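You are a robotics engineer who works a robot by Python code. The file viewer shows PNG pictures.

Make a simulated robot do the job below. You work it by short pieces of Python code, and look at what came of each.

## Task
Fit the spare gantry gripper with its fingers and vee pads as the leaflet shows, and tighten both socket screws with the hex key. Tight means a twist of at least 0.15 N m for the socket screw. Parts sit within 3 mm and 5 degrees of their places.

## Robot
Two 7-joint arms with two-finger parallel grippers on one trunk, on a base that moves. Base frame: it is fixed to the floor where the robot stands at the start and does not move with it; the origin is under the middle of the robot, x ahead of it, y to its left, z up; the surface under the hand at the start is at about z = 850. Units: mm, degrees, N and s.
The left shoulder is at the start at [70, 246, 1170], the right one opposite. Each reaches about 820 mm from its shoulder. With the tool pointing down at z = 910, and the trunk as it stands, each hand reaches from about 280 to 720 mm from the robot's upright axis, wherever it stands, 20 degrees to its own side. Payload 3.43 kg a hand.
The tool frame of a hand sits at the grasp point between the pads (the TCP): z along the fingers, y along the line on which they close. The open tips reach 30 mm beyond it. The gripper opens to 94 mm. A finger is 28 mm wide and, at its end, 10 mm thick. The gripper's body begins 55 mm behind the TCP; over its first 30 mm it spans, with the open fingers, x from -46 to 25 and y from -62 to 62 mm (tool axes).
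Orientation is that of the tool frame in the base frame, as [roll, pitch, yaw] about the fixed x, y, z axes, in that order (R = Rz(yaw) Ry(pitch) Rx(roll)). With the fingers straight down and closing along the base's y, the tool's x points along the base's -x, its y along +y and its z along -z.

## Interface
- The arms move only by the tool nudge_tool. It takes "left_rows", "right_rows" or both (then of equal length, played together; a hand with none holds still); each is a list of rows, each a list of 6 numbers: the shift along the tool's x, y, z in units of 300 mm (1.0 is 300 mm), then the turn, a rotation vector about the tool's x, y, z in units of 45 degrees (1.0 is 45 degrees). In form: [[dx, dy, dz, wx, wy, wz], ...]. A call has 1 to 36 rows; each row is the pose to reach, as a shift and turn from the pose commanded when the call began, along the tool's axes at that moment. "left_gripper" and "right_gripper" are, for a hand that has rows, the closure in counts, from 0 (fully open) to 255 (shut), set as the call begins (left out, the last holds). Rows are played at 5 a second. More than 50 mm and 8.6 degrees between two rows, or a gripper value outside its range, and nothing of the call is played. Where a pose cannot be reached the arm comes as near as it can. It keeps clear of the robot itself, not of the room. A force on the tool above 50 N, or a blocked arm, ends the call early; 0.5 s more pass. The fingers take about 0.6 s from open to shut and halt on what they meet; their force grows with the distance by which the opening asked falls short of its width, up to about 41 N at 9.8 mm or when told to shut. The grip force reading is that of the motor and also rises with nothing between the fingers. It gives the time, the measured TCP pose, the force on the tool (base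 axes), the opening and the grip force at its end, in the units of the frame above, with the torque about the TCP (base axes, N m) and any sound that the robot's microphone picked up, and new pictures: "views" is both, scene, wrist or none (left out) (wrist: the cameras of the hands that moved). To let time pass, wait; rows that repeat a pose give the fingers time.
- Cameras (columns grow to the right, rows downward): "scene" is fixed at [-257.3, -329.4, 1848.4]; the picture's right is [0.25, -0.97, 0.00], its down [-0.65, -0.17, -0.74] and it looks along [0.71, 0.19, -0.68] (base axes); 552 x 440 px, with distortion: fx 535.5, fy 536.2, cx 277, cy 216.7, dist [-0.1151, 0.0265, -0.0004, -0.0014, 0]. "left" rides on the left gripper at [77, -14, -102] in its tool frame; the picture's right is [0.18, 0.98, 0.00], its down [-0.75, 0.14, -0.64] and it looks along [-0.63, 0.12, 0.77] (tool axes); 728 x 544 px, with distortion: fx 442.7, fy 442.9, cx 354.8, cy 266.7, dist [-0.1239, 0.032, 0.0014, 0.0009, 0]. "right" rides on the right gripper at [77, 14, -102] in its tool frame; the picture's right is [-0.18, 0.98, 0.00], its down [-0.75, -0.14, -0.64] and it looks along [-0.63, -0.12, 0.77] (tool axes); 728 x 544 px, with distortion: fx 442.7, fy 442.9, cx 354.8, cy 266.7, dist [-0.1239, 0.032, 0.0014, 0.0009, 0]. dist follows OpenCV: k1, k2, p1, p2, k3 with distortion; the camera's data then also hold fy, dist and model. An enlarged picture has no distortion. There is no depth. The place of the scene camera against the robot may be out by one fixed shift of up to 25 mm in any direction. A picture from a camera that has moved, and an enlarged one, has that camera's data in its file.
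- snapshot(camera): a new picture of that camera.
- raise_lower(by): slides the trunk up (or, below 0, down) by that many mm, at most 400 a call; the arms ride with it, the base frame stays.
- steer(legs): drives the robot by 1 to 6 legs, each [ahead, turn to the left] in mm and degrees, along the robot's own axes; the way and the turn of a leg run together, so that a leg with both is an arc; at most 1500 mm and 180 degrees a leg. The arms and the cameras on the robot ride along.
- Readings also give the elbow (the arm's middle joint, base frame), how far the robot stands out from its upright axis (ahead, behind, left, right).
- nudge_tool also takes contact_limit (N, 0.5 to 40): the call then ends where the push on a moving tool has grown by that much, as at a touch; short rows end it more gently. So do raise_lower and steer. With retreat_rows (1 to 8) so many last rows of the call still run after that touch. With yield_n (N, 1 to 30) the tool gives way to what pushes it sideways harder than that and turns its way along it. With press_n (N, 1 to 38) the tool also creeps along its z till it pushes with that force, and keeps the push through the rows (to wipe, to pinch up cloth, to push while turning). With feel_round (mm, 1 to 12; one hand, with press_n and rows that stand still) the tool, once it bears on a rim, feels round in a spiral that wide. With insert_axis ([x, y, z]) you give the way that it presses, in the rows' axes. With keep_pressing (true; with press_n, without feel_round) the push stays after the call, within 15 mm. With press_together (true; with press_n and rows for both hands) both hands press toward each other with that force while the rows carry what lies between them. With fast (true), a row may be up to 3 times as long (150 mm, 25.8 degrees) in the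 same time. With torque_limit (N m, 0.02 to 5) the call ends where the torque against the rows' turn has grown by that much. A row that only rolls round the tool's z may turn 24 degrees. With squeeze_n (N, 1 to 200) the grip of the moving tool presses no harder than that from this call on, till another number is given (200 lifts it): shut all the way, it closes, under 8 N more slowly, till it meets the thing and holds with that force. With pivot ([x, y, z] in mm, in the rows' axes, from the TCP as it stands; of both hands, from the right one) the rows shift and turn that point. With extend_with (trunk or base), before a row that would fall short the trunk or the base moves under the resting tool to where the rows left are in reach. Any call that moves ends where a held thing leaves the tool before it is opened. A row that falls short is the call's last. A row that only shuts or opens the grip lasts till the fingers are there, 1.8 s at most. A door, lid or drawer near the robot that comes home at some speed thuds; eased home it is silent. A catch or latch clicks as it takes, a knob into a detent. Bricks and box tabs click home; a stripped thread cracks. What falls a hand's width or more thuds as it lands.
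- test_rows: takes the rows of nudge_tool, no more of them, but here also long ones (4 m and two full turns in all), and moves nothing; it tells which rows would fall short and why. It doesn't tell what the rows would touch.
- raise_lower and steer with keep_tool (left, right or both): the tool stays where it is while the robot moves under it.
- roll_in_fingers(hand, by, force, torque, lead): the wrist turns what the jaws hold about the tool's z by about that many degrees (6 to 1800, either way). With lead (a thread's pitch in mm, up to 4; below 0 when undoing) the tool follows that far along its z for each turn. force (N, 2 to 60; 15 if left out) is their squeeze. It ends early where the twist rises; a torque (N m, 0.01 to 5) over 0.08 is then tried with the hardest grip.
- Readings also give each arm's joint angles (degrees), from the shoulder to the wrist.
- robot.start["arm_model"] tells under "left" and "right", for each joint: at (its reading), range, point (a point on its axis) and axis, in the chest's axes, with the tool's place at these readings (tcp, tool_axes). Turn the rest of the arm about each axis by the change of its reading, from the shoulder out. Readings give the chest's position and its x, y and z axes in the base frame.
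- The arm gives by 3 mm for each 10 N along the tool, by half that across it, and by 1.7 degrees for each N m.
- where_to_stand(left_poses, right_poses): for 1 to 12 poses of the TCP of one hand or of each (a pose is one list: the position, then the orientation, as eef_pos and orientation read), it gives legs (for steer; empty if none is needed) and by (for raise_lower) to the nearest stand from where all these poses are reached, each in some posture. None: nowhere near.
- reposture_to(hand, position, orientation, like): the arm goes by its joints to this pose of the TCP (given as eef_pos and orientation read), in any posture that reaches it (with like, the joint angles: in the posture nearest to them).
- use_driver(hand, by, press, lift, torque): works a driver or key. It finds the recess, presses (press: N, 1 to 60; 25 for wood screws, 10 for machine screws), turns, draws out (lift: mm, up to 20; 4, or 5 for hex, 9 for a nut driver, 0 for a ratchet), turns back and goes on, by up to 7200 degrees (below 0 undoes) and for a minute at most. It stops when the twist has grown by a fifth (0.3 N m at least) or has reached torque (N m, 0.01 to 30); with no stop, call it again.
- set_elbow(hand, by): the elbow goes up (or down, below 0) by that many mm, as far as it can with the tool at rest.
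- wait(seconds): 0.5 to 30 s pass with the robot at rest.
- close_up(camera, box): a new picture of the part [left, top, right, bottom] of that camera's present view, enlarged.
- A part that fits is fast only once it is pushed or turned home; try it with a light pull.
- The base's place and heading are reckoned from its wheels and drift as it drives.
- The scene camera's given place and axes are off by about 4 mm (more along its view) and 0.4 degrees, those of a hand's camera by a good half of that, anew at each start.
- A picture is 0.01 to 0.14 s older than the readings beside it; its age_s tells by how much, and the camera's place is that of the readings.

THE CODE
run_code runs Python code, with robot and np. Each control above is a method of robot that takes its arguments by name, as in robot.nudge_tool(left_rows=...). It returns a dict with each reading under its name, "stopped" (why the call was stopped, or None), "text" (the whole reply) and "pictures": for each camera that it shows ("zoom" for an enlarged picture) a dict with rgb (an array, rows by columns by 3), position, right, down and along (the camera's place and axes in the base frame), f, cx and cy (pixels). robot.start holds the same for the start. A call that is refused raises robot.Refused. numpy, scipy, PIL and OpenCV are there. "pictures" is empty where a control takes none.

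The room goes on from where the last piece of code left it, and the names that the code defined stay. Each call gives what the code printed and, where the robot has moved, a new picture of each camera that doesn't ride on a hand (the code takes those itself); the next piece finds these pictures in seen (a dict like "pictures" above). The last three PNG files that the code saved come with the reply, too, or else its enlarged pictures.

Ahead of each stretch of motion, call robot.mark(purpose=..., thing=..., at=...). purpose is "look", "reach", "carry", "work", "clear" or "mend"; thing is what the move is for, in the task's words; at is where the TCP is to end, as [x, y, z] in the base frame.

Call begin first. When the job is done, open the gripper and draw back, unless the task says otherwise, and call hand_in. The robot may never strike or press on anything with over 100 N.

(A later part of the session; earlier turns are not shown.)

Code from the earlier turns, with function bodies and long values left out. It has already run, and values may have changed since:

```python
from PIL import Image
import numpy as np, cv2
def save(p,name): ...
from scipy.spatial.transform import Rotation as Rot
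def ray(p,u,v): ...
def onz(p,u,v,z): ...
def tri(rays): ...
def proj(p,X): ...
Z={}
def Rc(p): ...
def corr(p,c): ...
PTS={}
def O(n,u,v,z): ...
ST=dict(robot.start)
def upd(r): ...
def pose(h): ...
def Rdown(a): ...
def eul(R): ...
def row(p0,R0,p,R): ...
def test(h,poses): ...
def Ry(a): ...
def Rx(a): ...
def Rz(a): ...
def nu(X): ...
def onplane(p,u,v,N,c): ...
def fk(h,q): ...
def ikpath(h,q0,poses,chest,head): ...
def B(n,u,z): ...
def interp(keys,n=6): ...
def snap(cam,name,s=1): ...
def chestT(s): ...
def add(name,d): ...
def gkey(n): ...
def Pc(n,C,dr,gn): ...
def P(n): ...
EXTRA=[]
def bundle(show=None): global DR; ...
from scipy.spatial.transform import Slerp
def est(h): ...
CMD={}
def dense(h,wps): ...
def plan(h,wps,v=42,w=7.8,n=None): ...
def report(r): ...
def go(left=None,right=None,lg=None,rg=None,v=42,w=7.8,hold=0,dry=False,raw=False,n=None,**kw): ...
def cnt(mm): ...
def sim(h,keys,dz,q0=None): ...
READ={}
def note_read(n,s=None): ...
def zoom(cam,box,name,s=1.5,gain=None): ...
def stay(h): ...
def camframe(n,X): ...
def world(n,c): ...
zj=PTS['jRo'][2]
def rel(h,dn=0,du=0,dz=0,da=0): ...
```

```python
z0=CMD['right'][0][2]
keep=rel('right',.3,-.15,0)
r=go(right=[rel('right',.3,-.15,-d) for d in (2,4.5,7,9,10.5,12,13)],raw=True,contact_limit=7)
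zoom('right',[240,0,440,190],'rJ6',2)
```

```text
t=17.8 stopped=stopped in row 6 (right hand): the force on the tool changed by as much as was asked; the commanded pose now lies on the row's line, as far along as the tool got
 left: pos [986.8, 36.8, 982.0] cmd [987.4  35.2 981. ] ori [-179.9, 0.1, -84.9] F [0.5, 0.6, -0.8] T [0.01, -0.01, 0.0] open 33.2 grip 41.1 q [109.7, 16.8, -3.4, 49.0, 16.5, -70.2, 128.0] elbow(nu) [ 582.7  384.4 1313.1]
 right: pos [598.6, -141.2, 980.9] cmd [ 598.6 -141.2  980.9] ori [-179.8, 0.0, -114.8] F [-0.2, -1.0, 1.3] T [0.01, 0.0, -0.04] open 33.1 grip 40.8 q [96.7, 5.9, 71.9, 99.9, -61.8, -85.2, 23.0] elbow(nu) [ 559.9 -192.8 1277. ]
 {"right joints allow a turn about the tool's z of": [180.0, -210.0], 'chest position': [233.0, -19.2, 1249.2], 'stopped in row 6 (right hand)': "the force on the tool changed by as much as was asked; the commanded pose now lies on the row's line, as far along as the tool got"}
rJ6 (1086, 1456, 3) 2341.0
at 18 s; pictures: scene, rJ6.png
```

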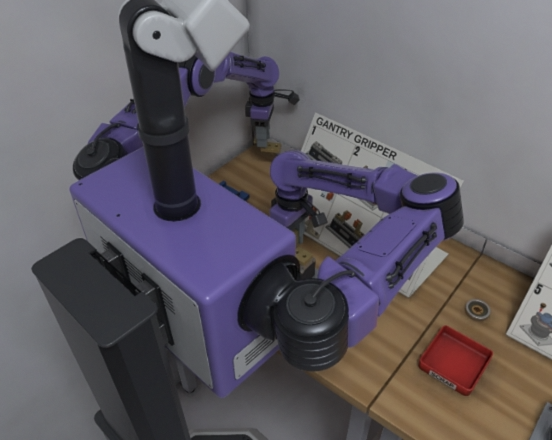

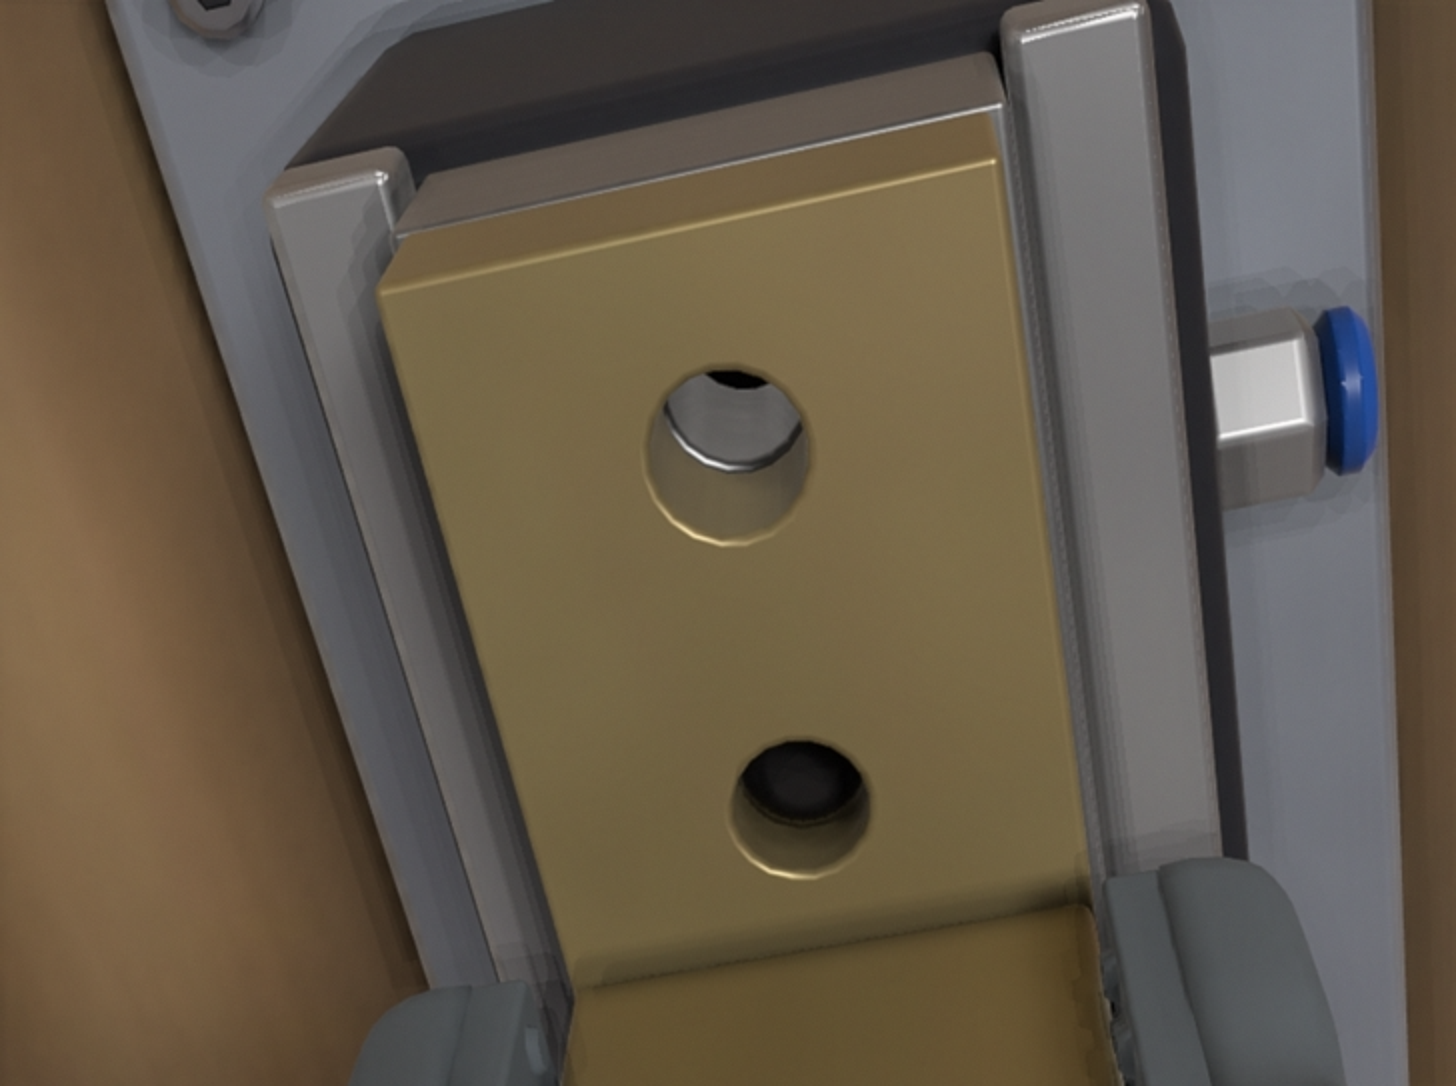

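```python
CMD['right']=(np.array([*keep[0][:2],979.6]),keep[1]); CMD['left']=(np.array([987.4,35.8,981.]),Rdown(95.1))
_go=go
def go(left=None,right=None,**kw):
    old=dict(CMD); W={h:x for h,x in(('left',left),('right',right)) if x is not None}
    r=_go(left=left,right=right,**kw)
    if not kw.get('dry') and r['stopped'] and "row's line" in r['stopped']:
        for h,x in W.items():
            pts=np.array([old[h][0]]+[np.array(w[0],float) for w in x]); p=pose(h)[0]; best=None
            for i in range(len(x)):
                d=pts[i+1]-pts[i]; t=np.clip((p-pts[i])@d/max(d@d,1e-9),0,1); c=pts[i]+t*d; e=np.linalg.norm(c-p)
                if best is None or e<best[0]: best=(e,c,Slerp([0,1],Rot.from_matrix(np.stack([old[h][1] if i==0 else x[i-1][1],x[i][1]])))(t).as_matrix())
            if best[0]<4: CMD[h]=(best[1],best[2])
    return r
def pad(a,b):
    n=max(len(a),len(b)); return a+[a[-1]]*(n-len(a)),b+[b[-1]]*(n-len(b))
def chk(h,rows,step=3):
    c,A=chestT(ST)
    for (q,e,el),k in list(zip(ikpath(h,ST[h+'_joint angles'],rows,c,np.degrees(np.arctan2(A[1,0],A[0,0]))),rows))[::-step][::-1]: print(' ',h,nu(k[0]),q.round(0),round(e,1),nu(el))
pinL=nu(PTS['pinL']); tL=B(pinL[0]+38,pinL[1]-15.1-8,996)
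Lrows=plan('left',[(B(780,400,1000),Rdown(25)),(B(680,300,1000),Rdown(-50)),(tL,Rdown(-114.8))],w=8.3)
sL=PTS['scL']; 
Rrows=[CMD['right']]*3+plan('right',[rel('right',dz=45),rel('right',0,-60,62),([sL[0],sL[1],945],Rdown(65.2))],v=30)
Lrows,Rrows=pad(Lrows,Rrows); go(left=Lrows,right=Rrows,raw=True,dry=True); chk('left',Lrows); chk('right',Rrows,6)
q=P('lF3'); p,R=READ[gkey('lF3')]
for x in (14,11): print([(R.T@(onplane(q,*uv,R[:,0],p@R[:,0]+x)-p)).round(1) for uv in[(318,615),(195,612),(145,768),(76,772)]])
q=P('l2'); p,R=READ[gkey('l2')]
for x in (14,11): print([(R.T@(onplane(q,*uv,R[:,0],p@R[:,0]+x)-p)).round(1) for uv in[(265,144),(237,143),(218,181),(196,184),(180,216),(141,287),(125,296)]])
```

```text
28 rows: left hand would fall short: row 24, 25, 26, 27, 28 (row 24: the arm would meet the robot's body; short by 4.0 mm and 117.0 degrees; another posture of the arm reaches the last pose; with extend_with the robot looks for a place from which the rows are in reach)
  left [876.9 444.7 982.3] [111.  17.  -3.  52.  15. -69. 125.] 0.0 [ 581.7  386.4 1321.3]
  left [845.5 430.2 990.9] [120.  18.  -1.  67.   6. -61. 104.] 0.0 [ 565.4  394.  1362.5]
  left [810.6 414.1 997.8] [128.  21.   1.  80.  -4. -55.  85.] 0.0 [ 545.1  407.1 1393.3]
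  left [ 774.5  397.2 1000. ] [134.  24.   3.  92. -14. -51.  69.] 0.0 [ 525.   422.9 1413.3]
  left [ 738.4  369.5 1000. ] [139.  27.   5. 103. -25. -48.  55.] 0.0 [ 508.8  433.5 1426.6]
  left [ 705.5  333.1 1000. ] [142.  28.   9. 111. -34. -46.  42.] 0.0 [ 499.6  437.8 1433.8]
  left [ 679.4  299.1 1000. ] [142.  29.  14. 117. -42. -47.  30.] 0.0 [ 497.4  441.2 1434. ]
  left [659.7 269.3 999.2] [140.  30.  20. 121. -48. -49.  17.] 0.0 [ 501.1  444.1 1428.1]
  left [645.  239.8 997.4] [137.  31.  26. 123. -52. -52.   2.] 0.0 [ 510.3  443.  1418.4]
  left [638.4 220.7 996. ] [134.  31.  30. 123. -54. -54.  -8.] 0.0 [ 518.5  440.1 1410.3]
  right [600.5 121.8 990.6] [ 98.   7.  73. 101. -60. -86.  23.] 0.0 [ 559.4 -196.5 1279.4]
  right [ 601.     7.7 1015.8] [102.  29.  72. 117. -60. -88.  17.] 0.0 [ 524.1 -306.9 1294.4]
  right [601.8 -34.  945. ] [ 94.  36.  67. 118. -74. -83.  12.] 0.0 [ 511.3 -334.6 1254.3]
  right [601.8 -34.  945. ] [ 94.  36.  67. 118. -74. -83.  12.] 0.0 [ 511.3 -334.6 1254.3]
  right [601.8 -34.  945. ] [ 94.  36.  67. 118. -74. -83.  12.] 0.0 [ 511.3 -334.6 1254.3]
[array([ 14. , -16.6,  28.1]), array([ 14., -26.,  25.]), array([ 14. , -26.1,   0.7]), array([ 14. , -30.4,  -1.2])]
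[array([ 11. , -16.8,  34.4]), array([ 11. , -26.6,  31.1]), array([ 11. , -26.7,   5.6]), array([ 11. , -31.2,   3.7])]
[array([ 14. , -32.1,  28.8]), array([ 14. , -40.6,  26.5]), array([ 14. , -40.5,   1.8]), array([ 14. , -45.7,  -1.4]), array([ 14. , -45.2, -16.7]), array([ 14. , -45.3, -41.9]), array([ 14. , -47.3, -44.8])]
[array([ 11. , -32.9,  35.1]), array([ 11. , -41.9,  32.6]), array([ 11. , -41.8,   6.8]), array([ 11. , -47.2,   3.5]), array([ 11. , -46.7, -12.6]), array([ 11. , -46.7, -38.9]), array([ 11. , -48.9, -42. ])]
at 18 s; pictures: scene
```

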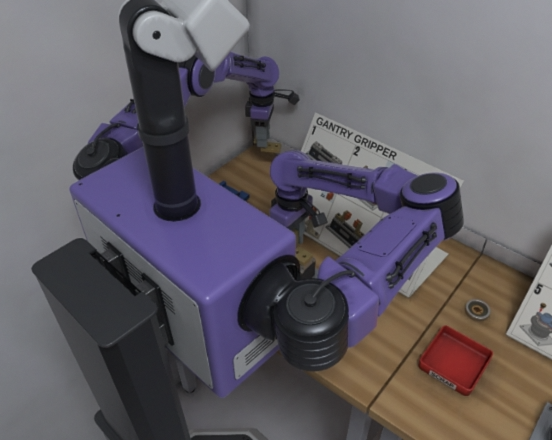

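```python
def mkrows(h,x):
    out=[];prev=np.zeros(3)
    for p,R in x:
        rw=row(*CMD[h],p,R); v=np.array(rw[3:])*45; a=np.linalg.norm(v)
        ax=v/a if a>1e-6 else (prev/np.linalg.norm(prev) if np.linalg.norm(prev)>1e-6 else np.array([0,0,1.]))
        v=min([v+ax*360*k for k in(-2,-1,0,1,2)],key=lambda c:np.linalg.norm(c-prev)); prev=v
        out.append([float(c) for c in rw[:3]]+[float(c) for c in v/45])
    return out
def _go(left=None,right=None,lg=None,rg=None,v=42,w=7.8,hold=0,dry=False,raw=False,n=None,**kw):
    W={h:x for h,x in(('left',left),('right',right)) if x is not None}
    if raw: PL=W
    else:
        N=n or max(len(plan(h,x,v,w)) for h,x in W.items()); PL={h:plan(h,x,v,w,N) for h,x in W.items()}
    PL={h:x+[x[-1]]*hold for h,x in PL.items()}
    a={h+'_rows':mkrows(h,x) for h,x in PL.items()}
    if dry: print(len(list(PL.values())[0]),'rows:',robot.test_rows(**a)['text']); return PL
    if lg is not None: a['left_gripper']=int(lg)
    if rg is not None: a['right_gripper']=int(rg)
    r=upd(robot.nudge_tool(**a,**kw))
    for h,x in PL.items():
        CMD[h]=(np.array(x[-1][0],float),x[-1][1].copy()) if not r['stopped'] else pose(h)
    report(r); return r
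_=go(left=Lrows,right=Rrows,raw=True,dry=True)
```

```text
28 rows: every row is in reach
at 18 s; pictures: scene
```

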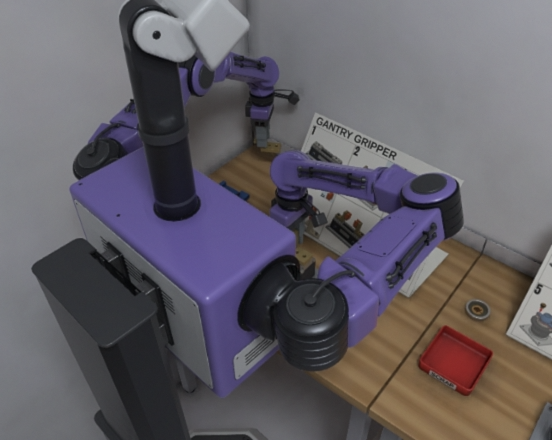

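```python
Rrows=[CMD['right']]*4+plan('right',[rel('right',0,-60,10),([sL[0],sL[1],945],Rdown(65.2))],v=25)
Lrows,Rrows=pad(Lrows,Rrows)
robot.mark(purpose='carry',thing='finger',at=tL.round(0).tolist())
r=go(left=Lrows,right=Rrows,raw=True,rg=cnt(48))
snap('left','l7');snap('right','r7')
```

```text
t=23.7 stopped=None
 left: pos [674.6, -68.6, 996.0] cmd [672.1 -67.4 996. ] ori [179.8, -0.3, 65.3] F [-0.1, 0.4, -1.9] T [-0.03, 0.0, -0.02] open 33.2 grip 41.7 q [134.8, 29.6, 29.5, 123.1, -54.1, -52.6, -8.5] elbow(nu) [ 516.7  434.9 1416.6]
 right: pos [530.4, -283.2, 947.0] cmd [ 532.1 -283.2  945. ] ori [179.9, -0.1, -114.9] F [-0.6, -0.4, 0.3] T [-0.01, 0.02, 0.03] open 48.2 grip 0.1 q [95.4, 34.8, 65.0, 117.7, -73.2, -81.3, 12.3] elbow(nu) [ 515.9 -333.6 1263.1]
 {"left joints allow a turn about the tool's z of": [180.0, -230.0], "right joints allow a turn about the tool's z of": [220.0, -190.0], 'chest position': [233.4, -19.5, 1251.1]}
at 24 s; pictures: scene, l7.png, r7.png
```

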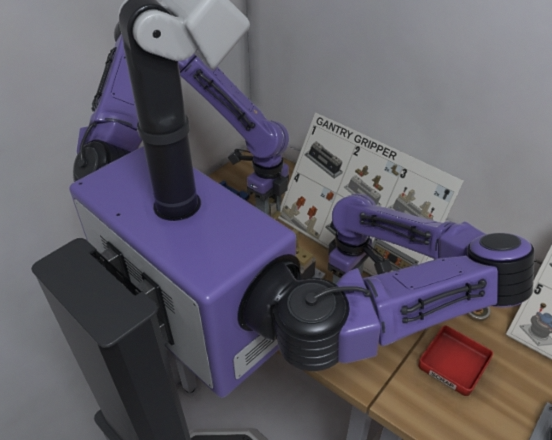

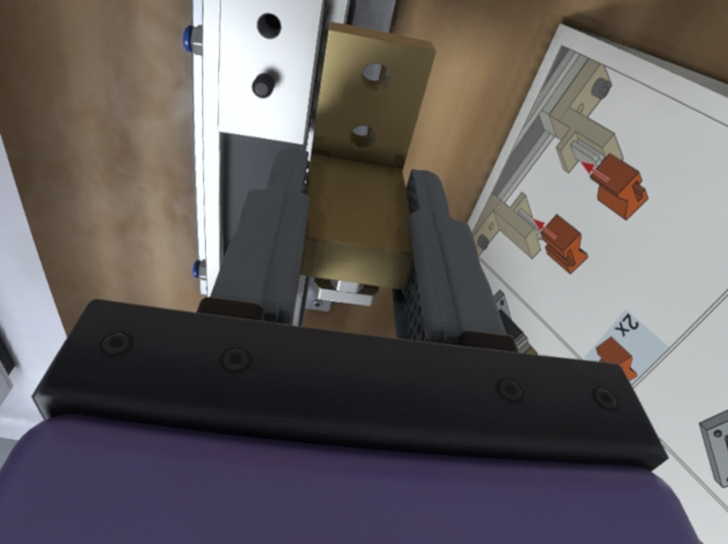

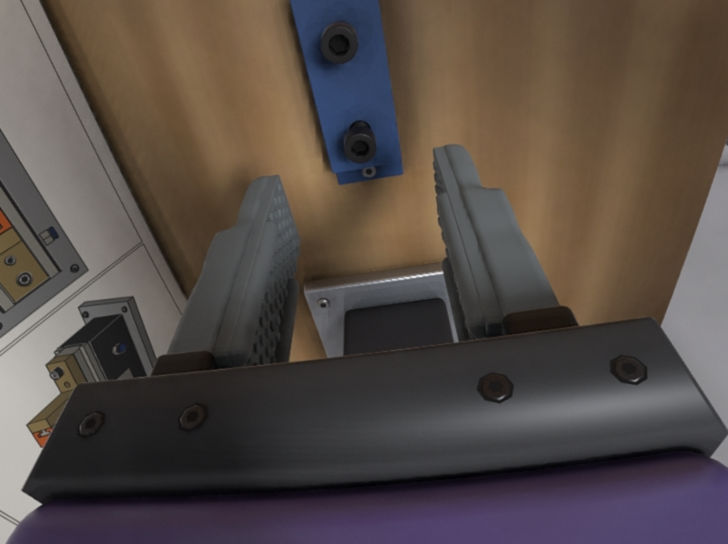

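```python
zoom('left',[200,0,445,185],'lJ7',2)
zoom('right',[240,10,480,200],'rS7',2)
zoom('right',[290,260,450,360],'rB7',1)
```

```text
lJ7 (1086, 1456, 3) 2377.4
rS7 (1086, 1456, 3) 2355.8
rB7 (543, 728, 3) 1995.6
at 24 s; pictures: lJ7.png, rS7.png, rB7.png
```

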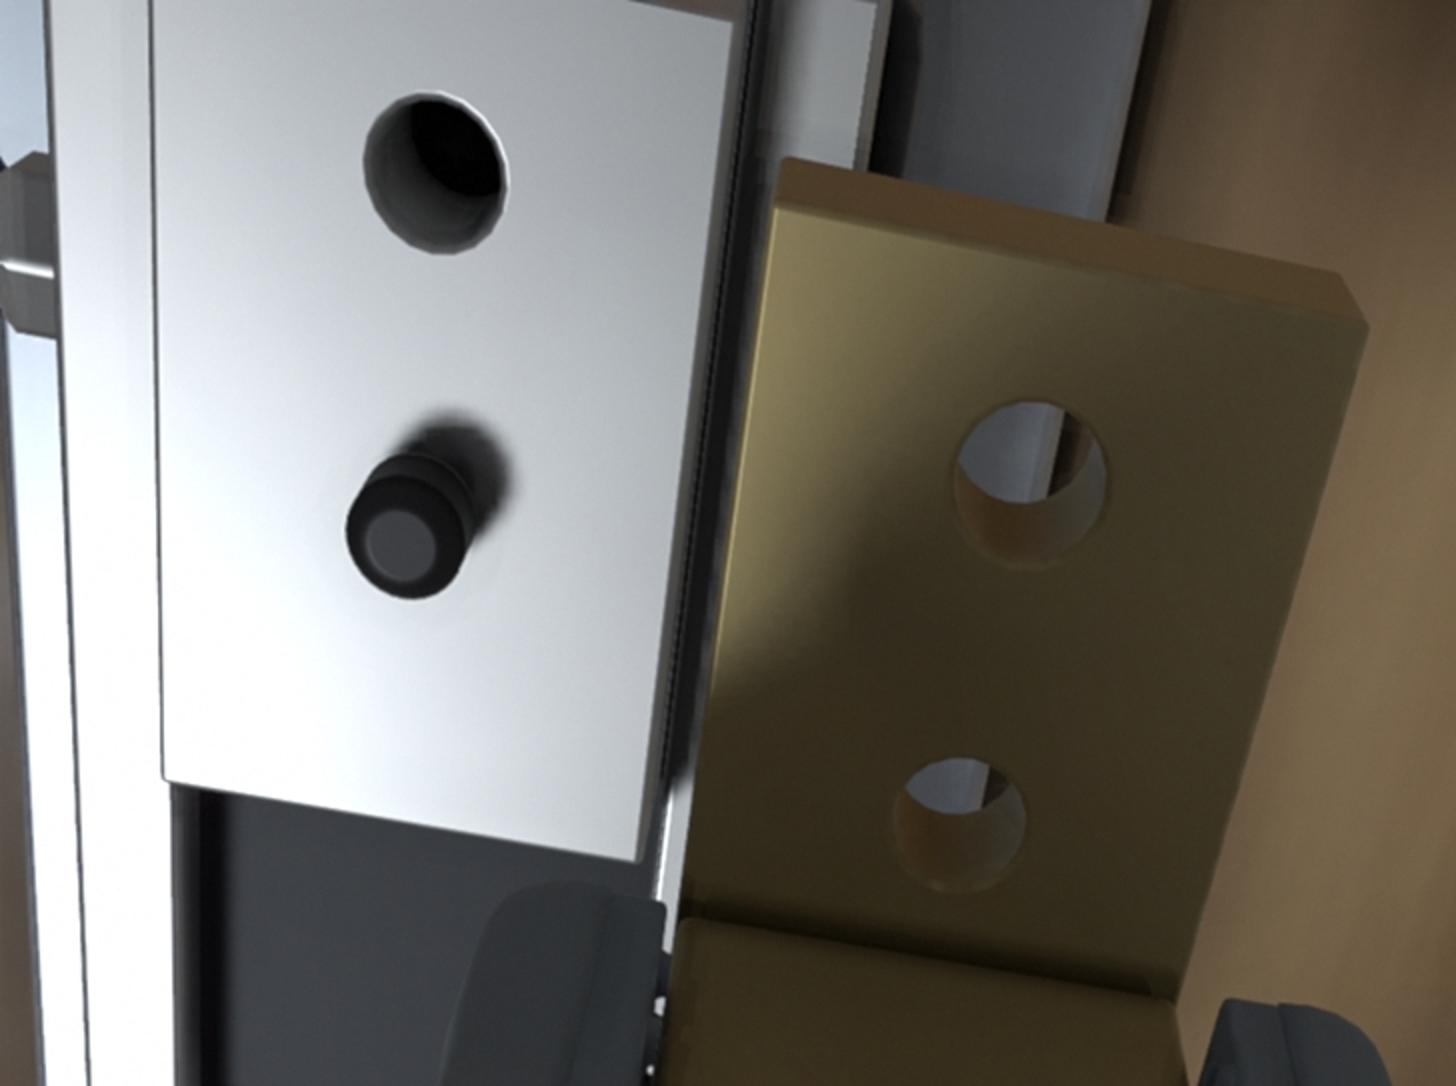

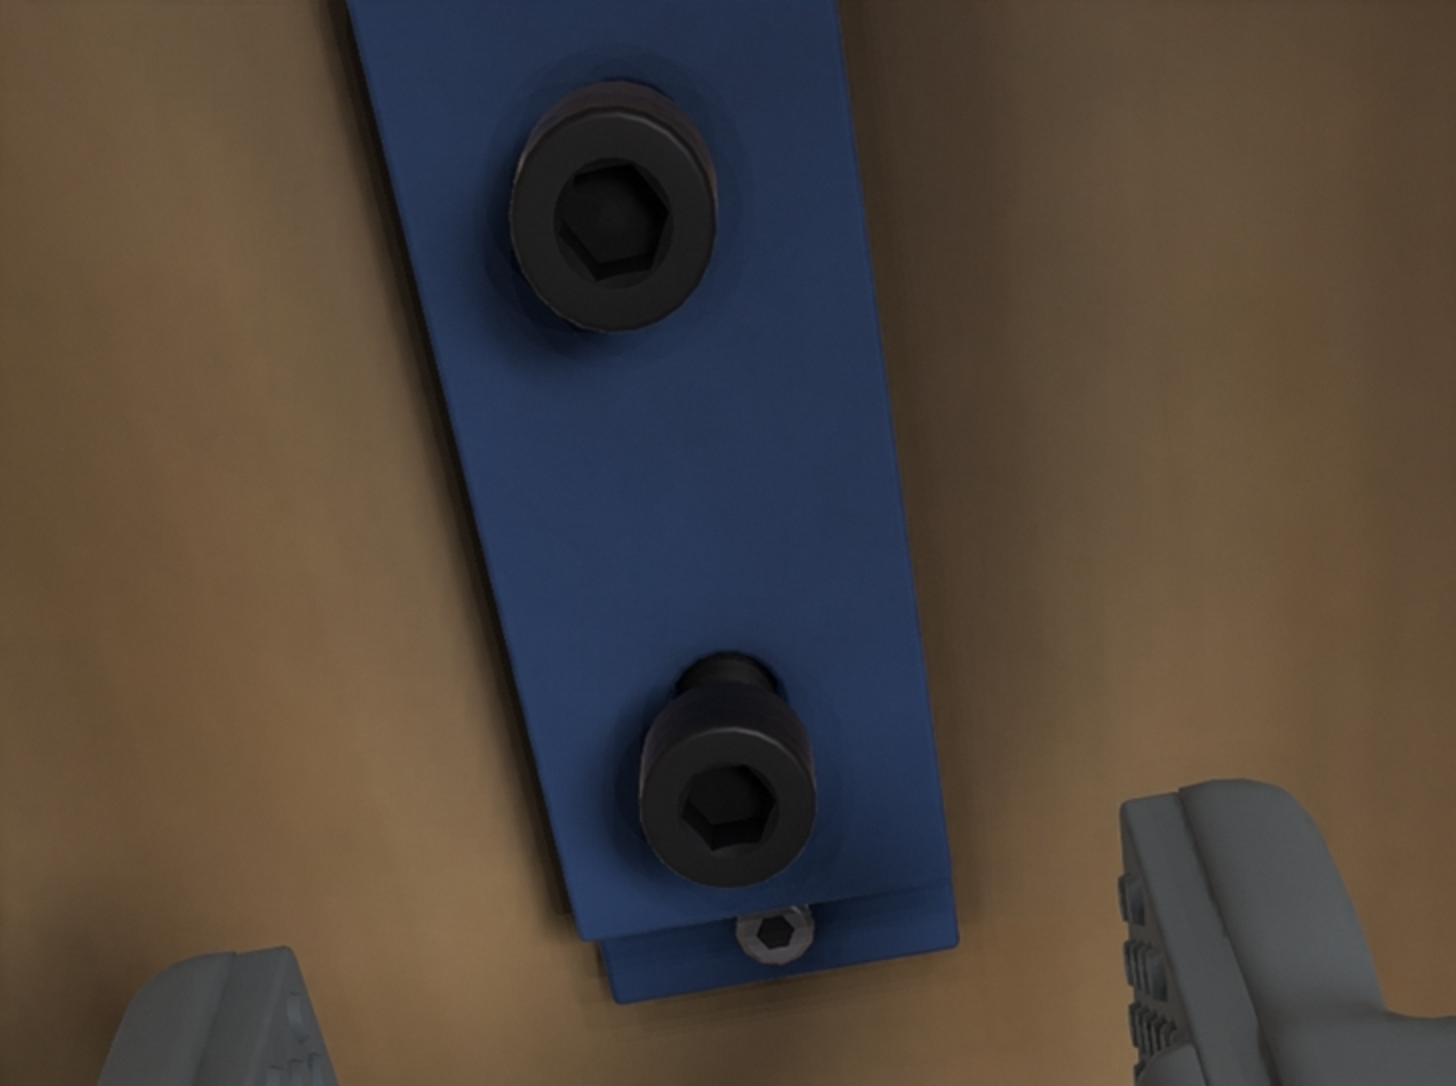

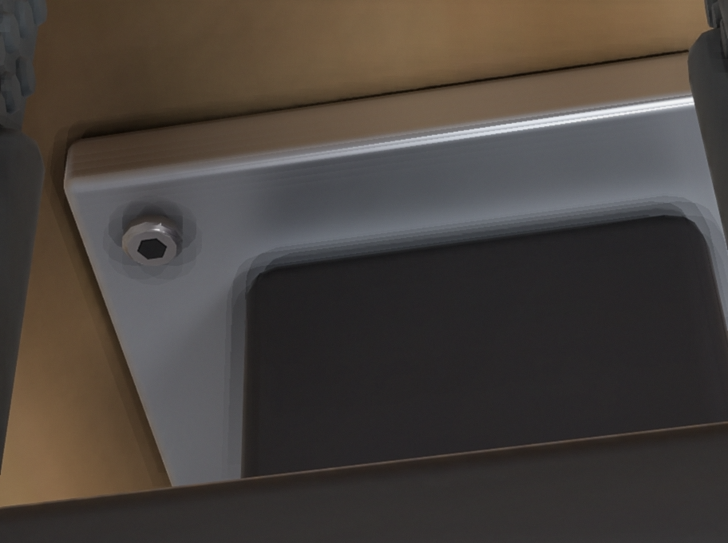

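```python
add('lJ7',{'holeL':(436,172),'pinL':(401,546),'jLn':(165,779),'jLf':(640,861),'jLof':(732,22)}); add('sB',{'jLf':(428,188),'jLof':(272,98)})
add('rS7',{'scR':(612,221),'scL':(728,808),'hL':(775,933)}); add('rB7',{'plateFR':(151,249)})
bundle(show=['pin','j','hole','sc'])
zj=PTS['jRo'][2]
for k,uv in (('fFb2',(774,207)),('fFb1',(1368,324)),('fFh1',(1031,485)),('fFh2',(959,825))):
    X=world('lJ7',camframe('lF3',PTS[k])); print(k,nu(X),proj(P('lJ7'),X).round(0),uv, nu(onz(P('lJ7'),*uv,X[2])))
for k,uv,z in(('of',(732,22),zj),('in',(165,779),zj),('if',(640,861),zj),('n-edge',(152,5),zj),('hole',(436,172),zj),('pin',(401,546),PTS['pinL'][2])): print(k,nu(onz(P('lJ7'),*uv,z)))
```

```text
p1a [685.2  76.1 879.6] 1.3 | scR [ 515.1 -320.3  881.2] 0.2 | scL [ 531.6 -284.   881.6] 0.1 | jRn [ 584.  -129.2  929.6] 0.9 | jRf [ 615.5 -143.   929.5] 0.1 | jLn [621.6 -44.6 929.5] 0.3 | jLo [645.    5.4 929.9] 0.9 | holeL [656.2 -12.2 929.7] 0.6 | pinR [ 589.7 -156.1  936.2] 0.6 | jRo [ 560.6 -178.7  929.6] 0.4 | jRof [ 592.3 -193.   929.6] 0.5 | holeR [ 581.7 -175.3  929.6] 0.4 | pinL [647.  -31.4 936.3] 0.1 | jLf [654.1 -59.2 929.9] 0.1 | jLof [676.8  -9.  930.3] 0.3 | 
 {'scene': array([10.63,  6.03, 13.76,  0.21, -0.46,  0.38]), 'left': array([ 0.66,  1.11, -2.62,  0.17, -0.25,  0.07]), 'right': array([-1.46, -0.77,  3.41,  0.16, -0.07, -0.07])} [-1.31  1.28  0.19]
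fFb2 [622.5 271.4 955.8] [[774. 202.]] (774, 207) [622.6 271.1 955.8]
fFb1 [656.1 271.4 956.2] [[1368.  327.]] (1368, 324) [656.  271.5 956.2]
fFh1 [639.4 259.7 955.9] [[1031.  484.]] (1031, 485) [639.4 259.6 955.9]
fFh2 [639.3 238.6 955.7] [[960. 823.]] (959, 825) [639.3 238.5 955.7]
of [618.1 275.7 929.6]
in [583.2 220.4 929.6]
if [618.6 220.4 929.6]
n-edge [583.1 270.  929.6]
hole [600.7 264.1 929.6]
pin [600.6 242.8 936.3]
at 24 s; pictures: none, as the robot has not moved
```

```python
robot.mark(purpose='carry',thing='finger',at=rel('left',-38.65,4.35,-16)[0].round(0).tolist())
r=go(left=[rel('left',-30,3.5,-2),rel('left',-38.65,4.35,-7.5)],v=15)
zoom('left',[270,0,470,185],'lJ8',2)
```

```text
t=25.0 stopped=None
 left: pos [639.2, -46.8, 989.1] cmd [638.8 -47.3 988.5] ori [179.8, -0.2, 65.3] F [0.3, -0.6, -2.0] T [0.0, -0.01, -0.03] open 33.2 grip 41.4 q [137.5, 30.1, 27.2, 131.1, -60.3, -49.0, -2.3] elbow(nu) [ 509.8  439.5 1421.3]
 right: pos [530.4, -283.0, 947.1] cmd [ 532.1 -283.2  945. ] ori [179.9, -0.1, -114.9] F [0.5, 1.1, 0.3] T [0.02, 0.0, 0.0] open 48.2 grip 0.1 q [95.5, 34.8, 65.1, 117.8, -73.0, -81.4, 12.3] elbow(nu) [ 510.5 -331.7 1261.9]
 {"left joints allow a turn about the tool's z of": [180.0, -250.0], 'chest position': [233.2, -21.2, 1250.7]}
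lJ8 (1086, 1456, 3) 2403.8
at 25 s; pictures: scene, lJ8.png
```

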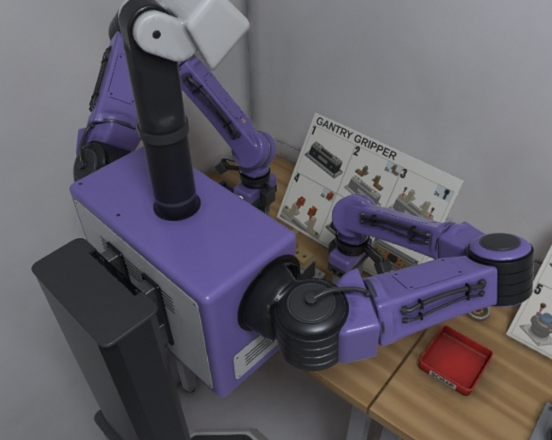

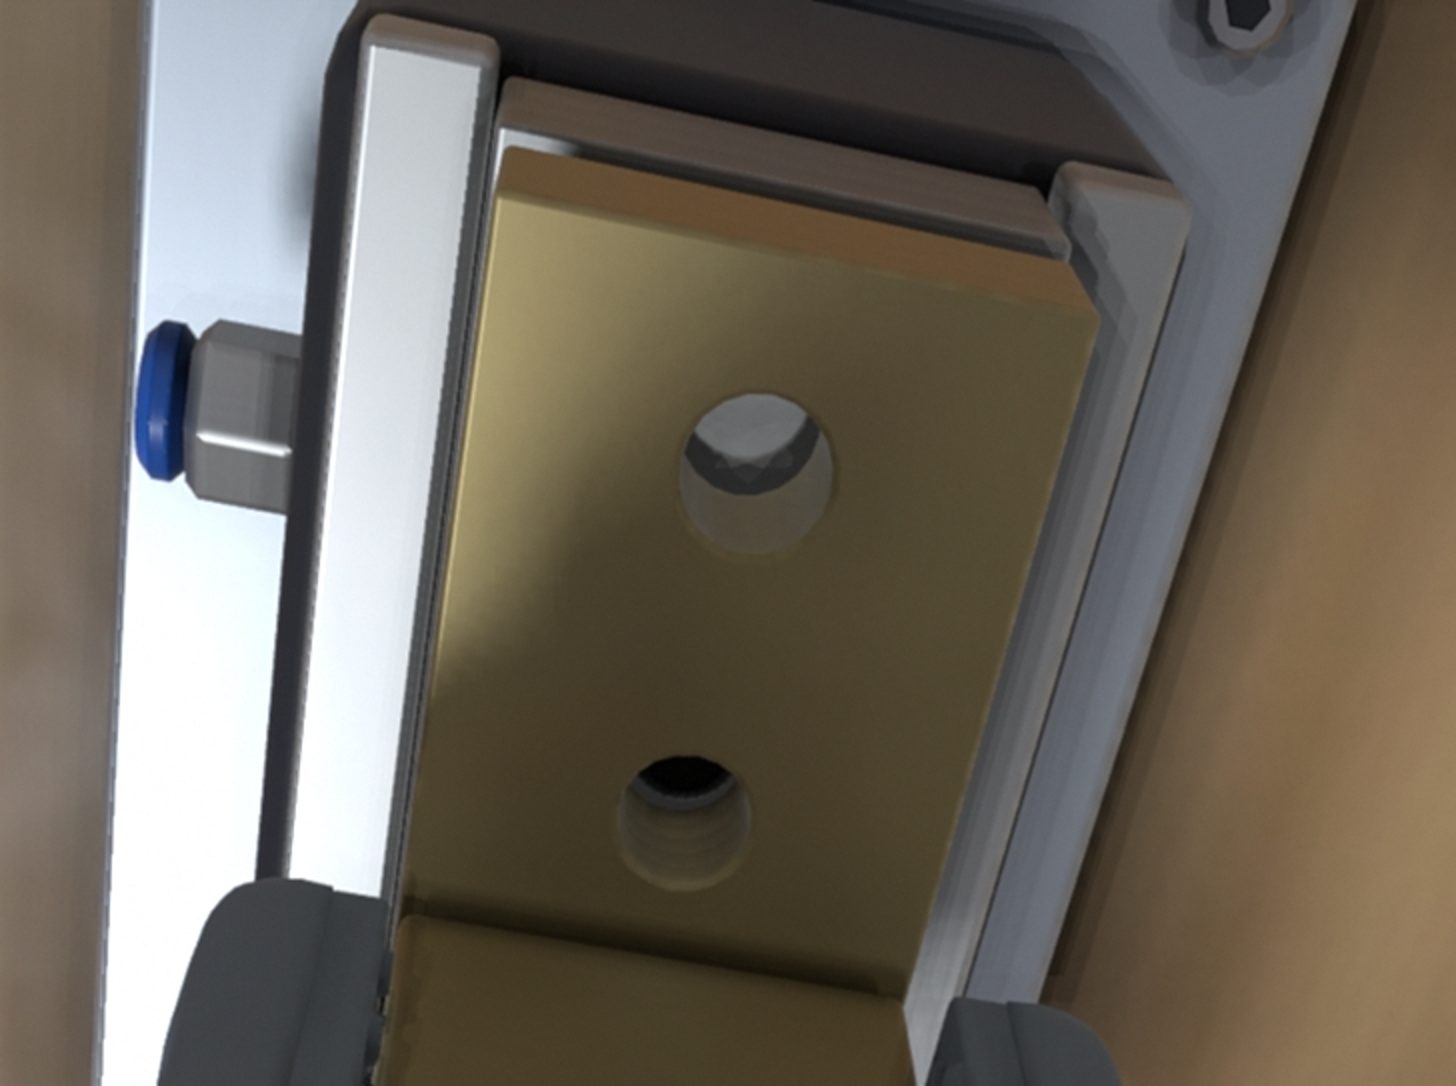

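```python
Xs=[]
for k,uv in (('fFb2',(496,193)),('fFb1',(1100,316)),('fFh1',(757,476)),('fFh2',(684,823))):
    X=world('lJ8',camframe('lF3',PTS[k])); X2=onz(P('lJ8'),*uv,X[2]); Xs.append(nu(X2)); print(k,nu(X),nu(X2))
zb=np.mean([x[2] for x in Xs])
J=[nu(onz(P('lJ8'),*uv,zj)) for uv in((497,126),(1072,248))]; print(J)
d=(J[0]+J[1])/2-(Xs[0]+Xs[1])/2; print(d)
dn,du=np.clip(d[0],-.6,.6),np.clip(d[1]-.1,-.6,.6)
r=go(left=[rel('left',dn,du,-x) for x in (2,4.5,7,9,10.5,12,13)],raw=True,contact_limit=7)
zoom('left',[270,0,470,185],'lJ9',2)
```

```text
fFb2 [583.6 274.  948.4] [583.5 273.9 948.4]
fFb1 [617.1 274.1 948.8] [617.2 274.2 948.8]
fFh1 [600.4 262.3 948.5] [600.4 262.4 948.5]
fFh2 [600.4 241.3 948.3] [600.3 241.1 948.3]
[array([582.7, 273.9, 929.6]), array([618.5, 273.9, 929.6])]
[  0.25  -0.15 -19.  ]
t=26.6 stopped=stopped in row 5 (left hand): the force on the tool changed by as much as was asked; the commanded pose now lies on the row's line, as far along as the tool got
 left: pos [639.9, -48.0, 981.1] cmd [639.9 -48.  981.1] ori [179.7, -0.3, 65.3] F [2.3, 0.4, -2.9] T [-0.02, -0.11, 0.0] open 33.2 grip 40.1 q [136.6, 29.1, 26.9, 130.8, -61.7, -47.7, -1.6] elbow(nu) [ 516.1  434.3 1419.1]
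 right: pos [530.8, -282.9, 946.9] cmd [ 532.1 -283.2  945. ] ori [179.9, -0.1, -114.9] F [-0.7, -0.5, 0.2] T [-0.02, 0.05, 0.03] open 48.2 grip 0.0 q [95.5, 34.8, 65.1, 117.8, -73.0, -81.4, 12.3] elbow(nu) [ 510.5 -331.7 1261.9]
 {"left joints allow a turn about the tool's z of": [180.0, -250.0], 'chest position': [233.7, -21.1, 1250.6], 'stopped in row 5 (left hand)': "the force on the tool changed by as much as was asked; the commanded pose now lies on the row's line, as far along as the tool got"}
lJ9 (1086, 1456, 3) 2403.8
at 27 s; pictures: scene, lJ9.png
```

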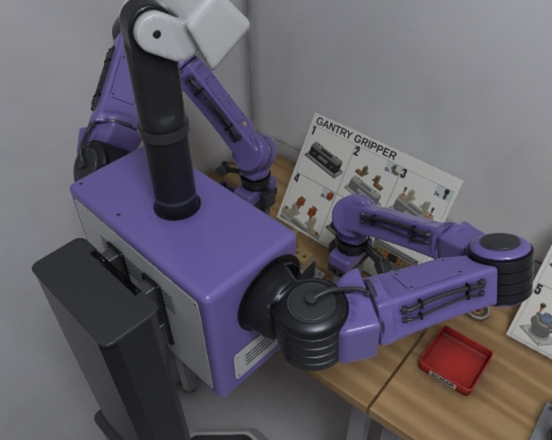

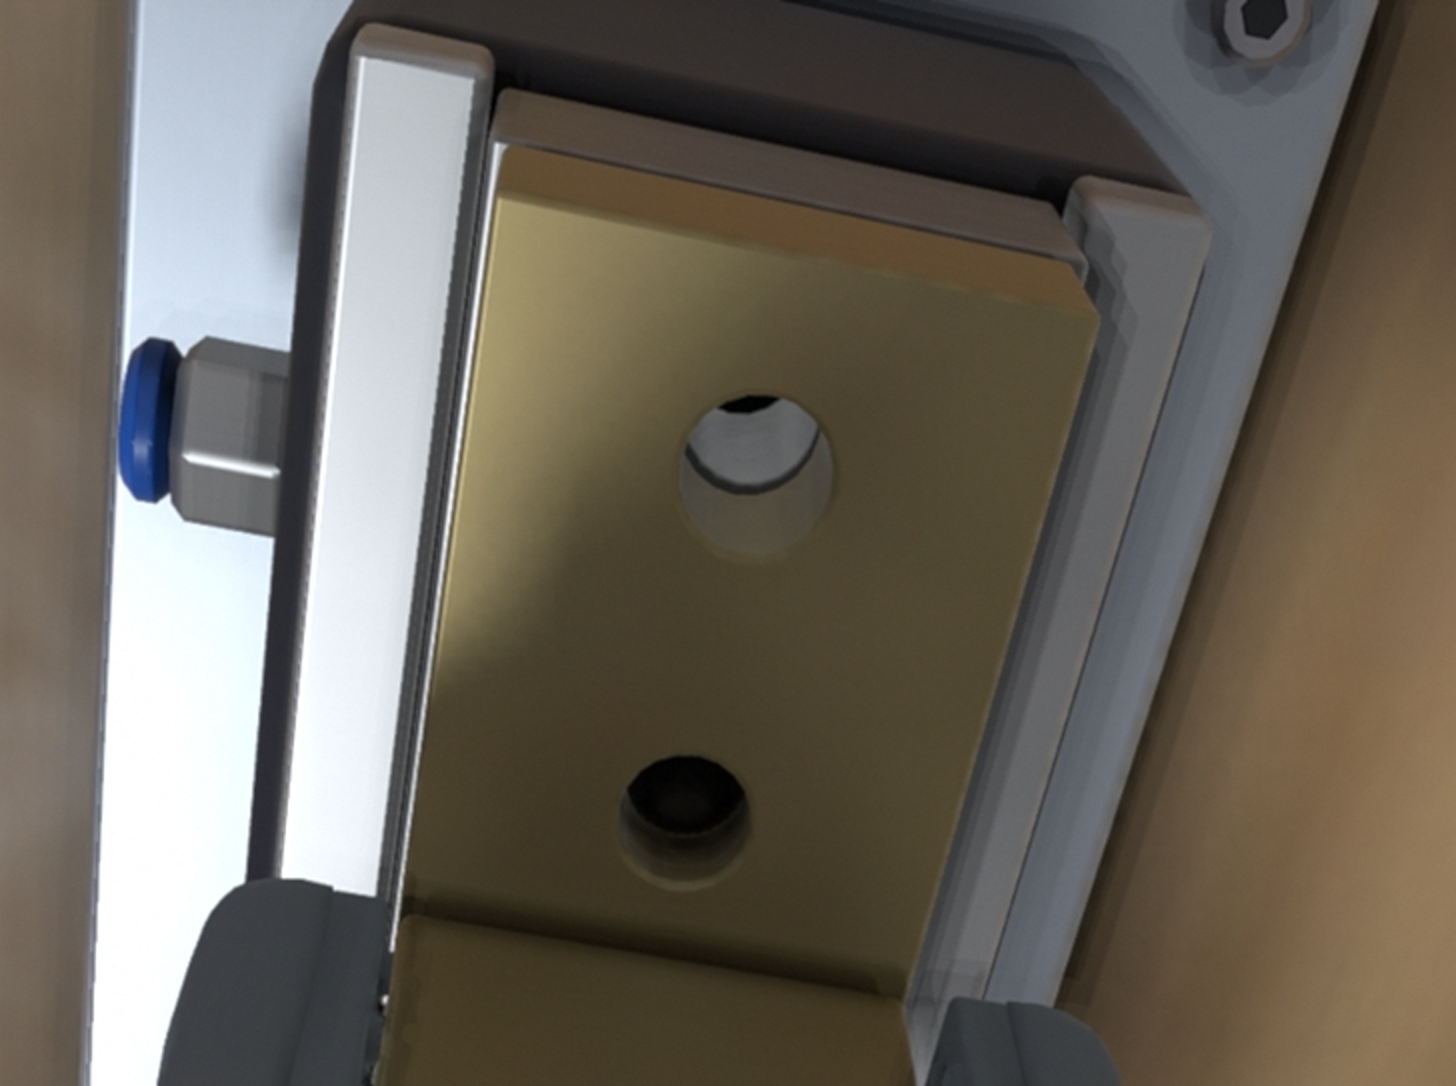

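```python
zoom('right',[235,160,325,290],'rT1',2,gain=.6)
zoom('right',[405,130,500,270],'rT2',2,gain=.6)
Image.fromarray((255*(Z['r0']['rgb'][120:330,160:600]/255.)**.6).astype('uint8')).resize((1320,630),Image.BICUBIC).save('r0c.png')
```

```text
rT1 (1086, 1456, 3) 3638.8
rT2 (1086, 1456, 3) 3345.0
at 27 s; pictures: rT1.png, rT2.png, r0c.png
```

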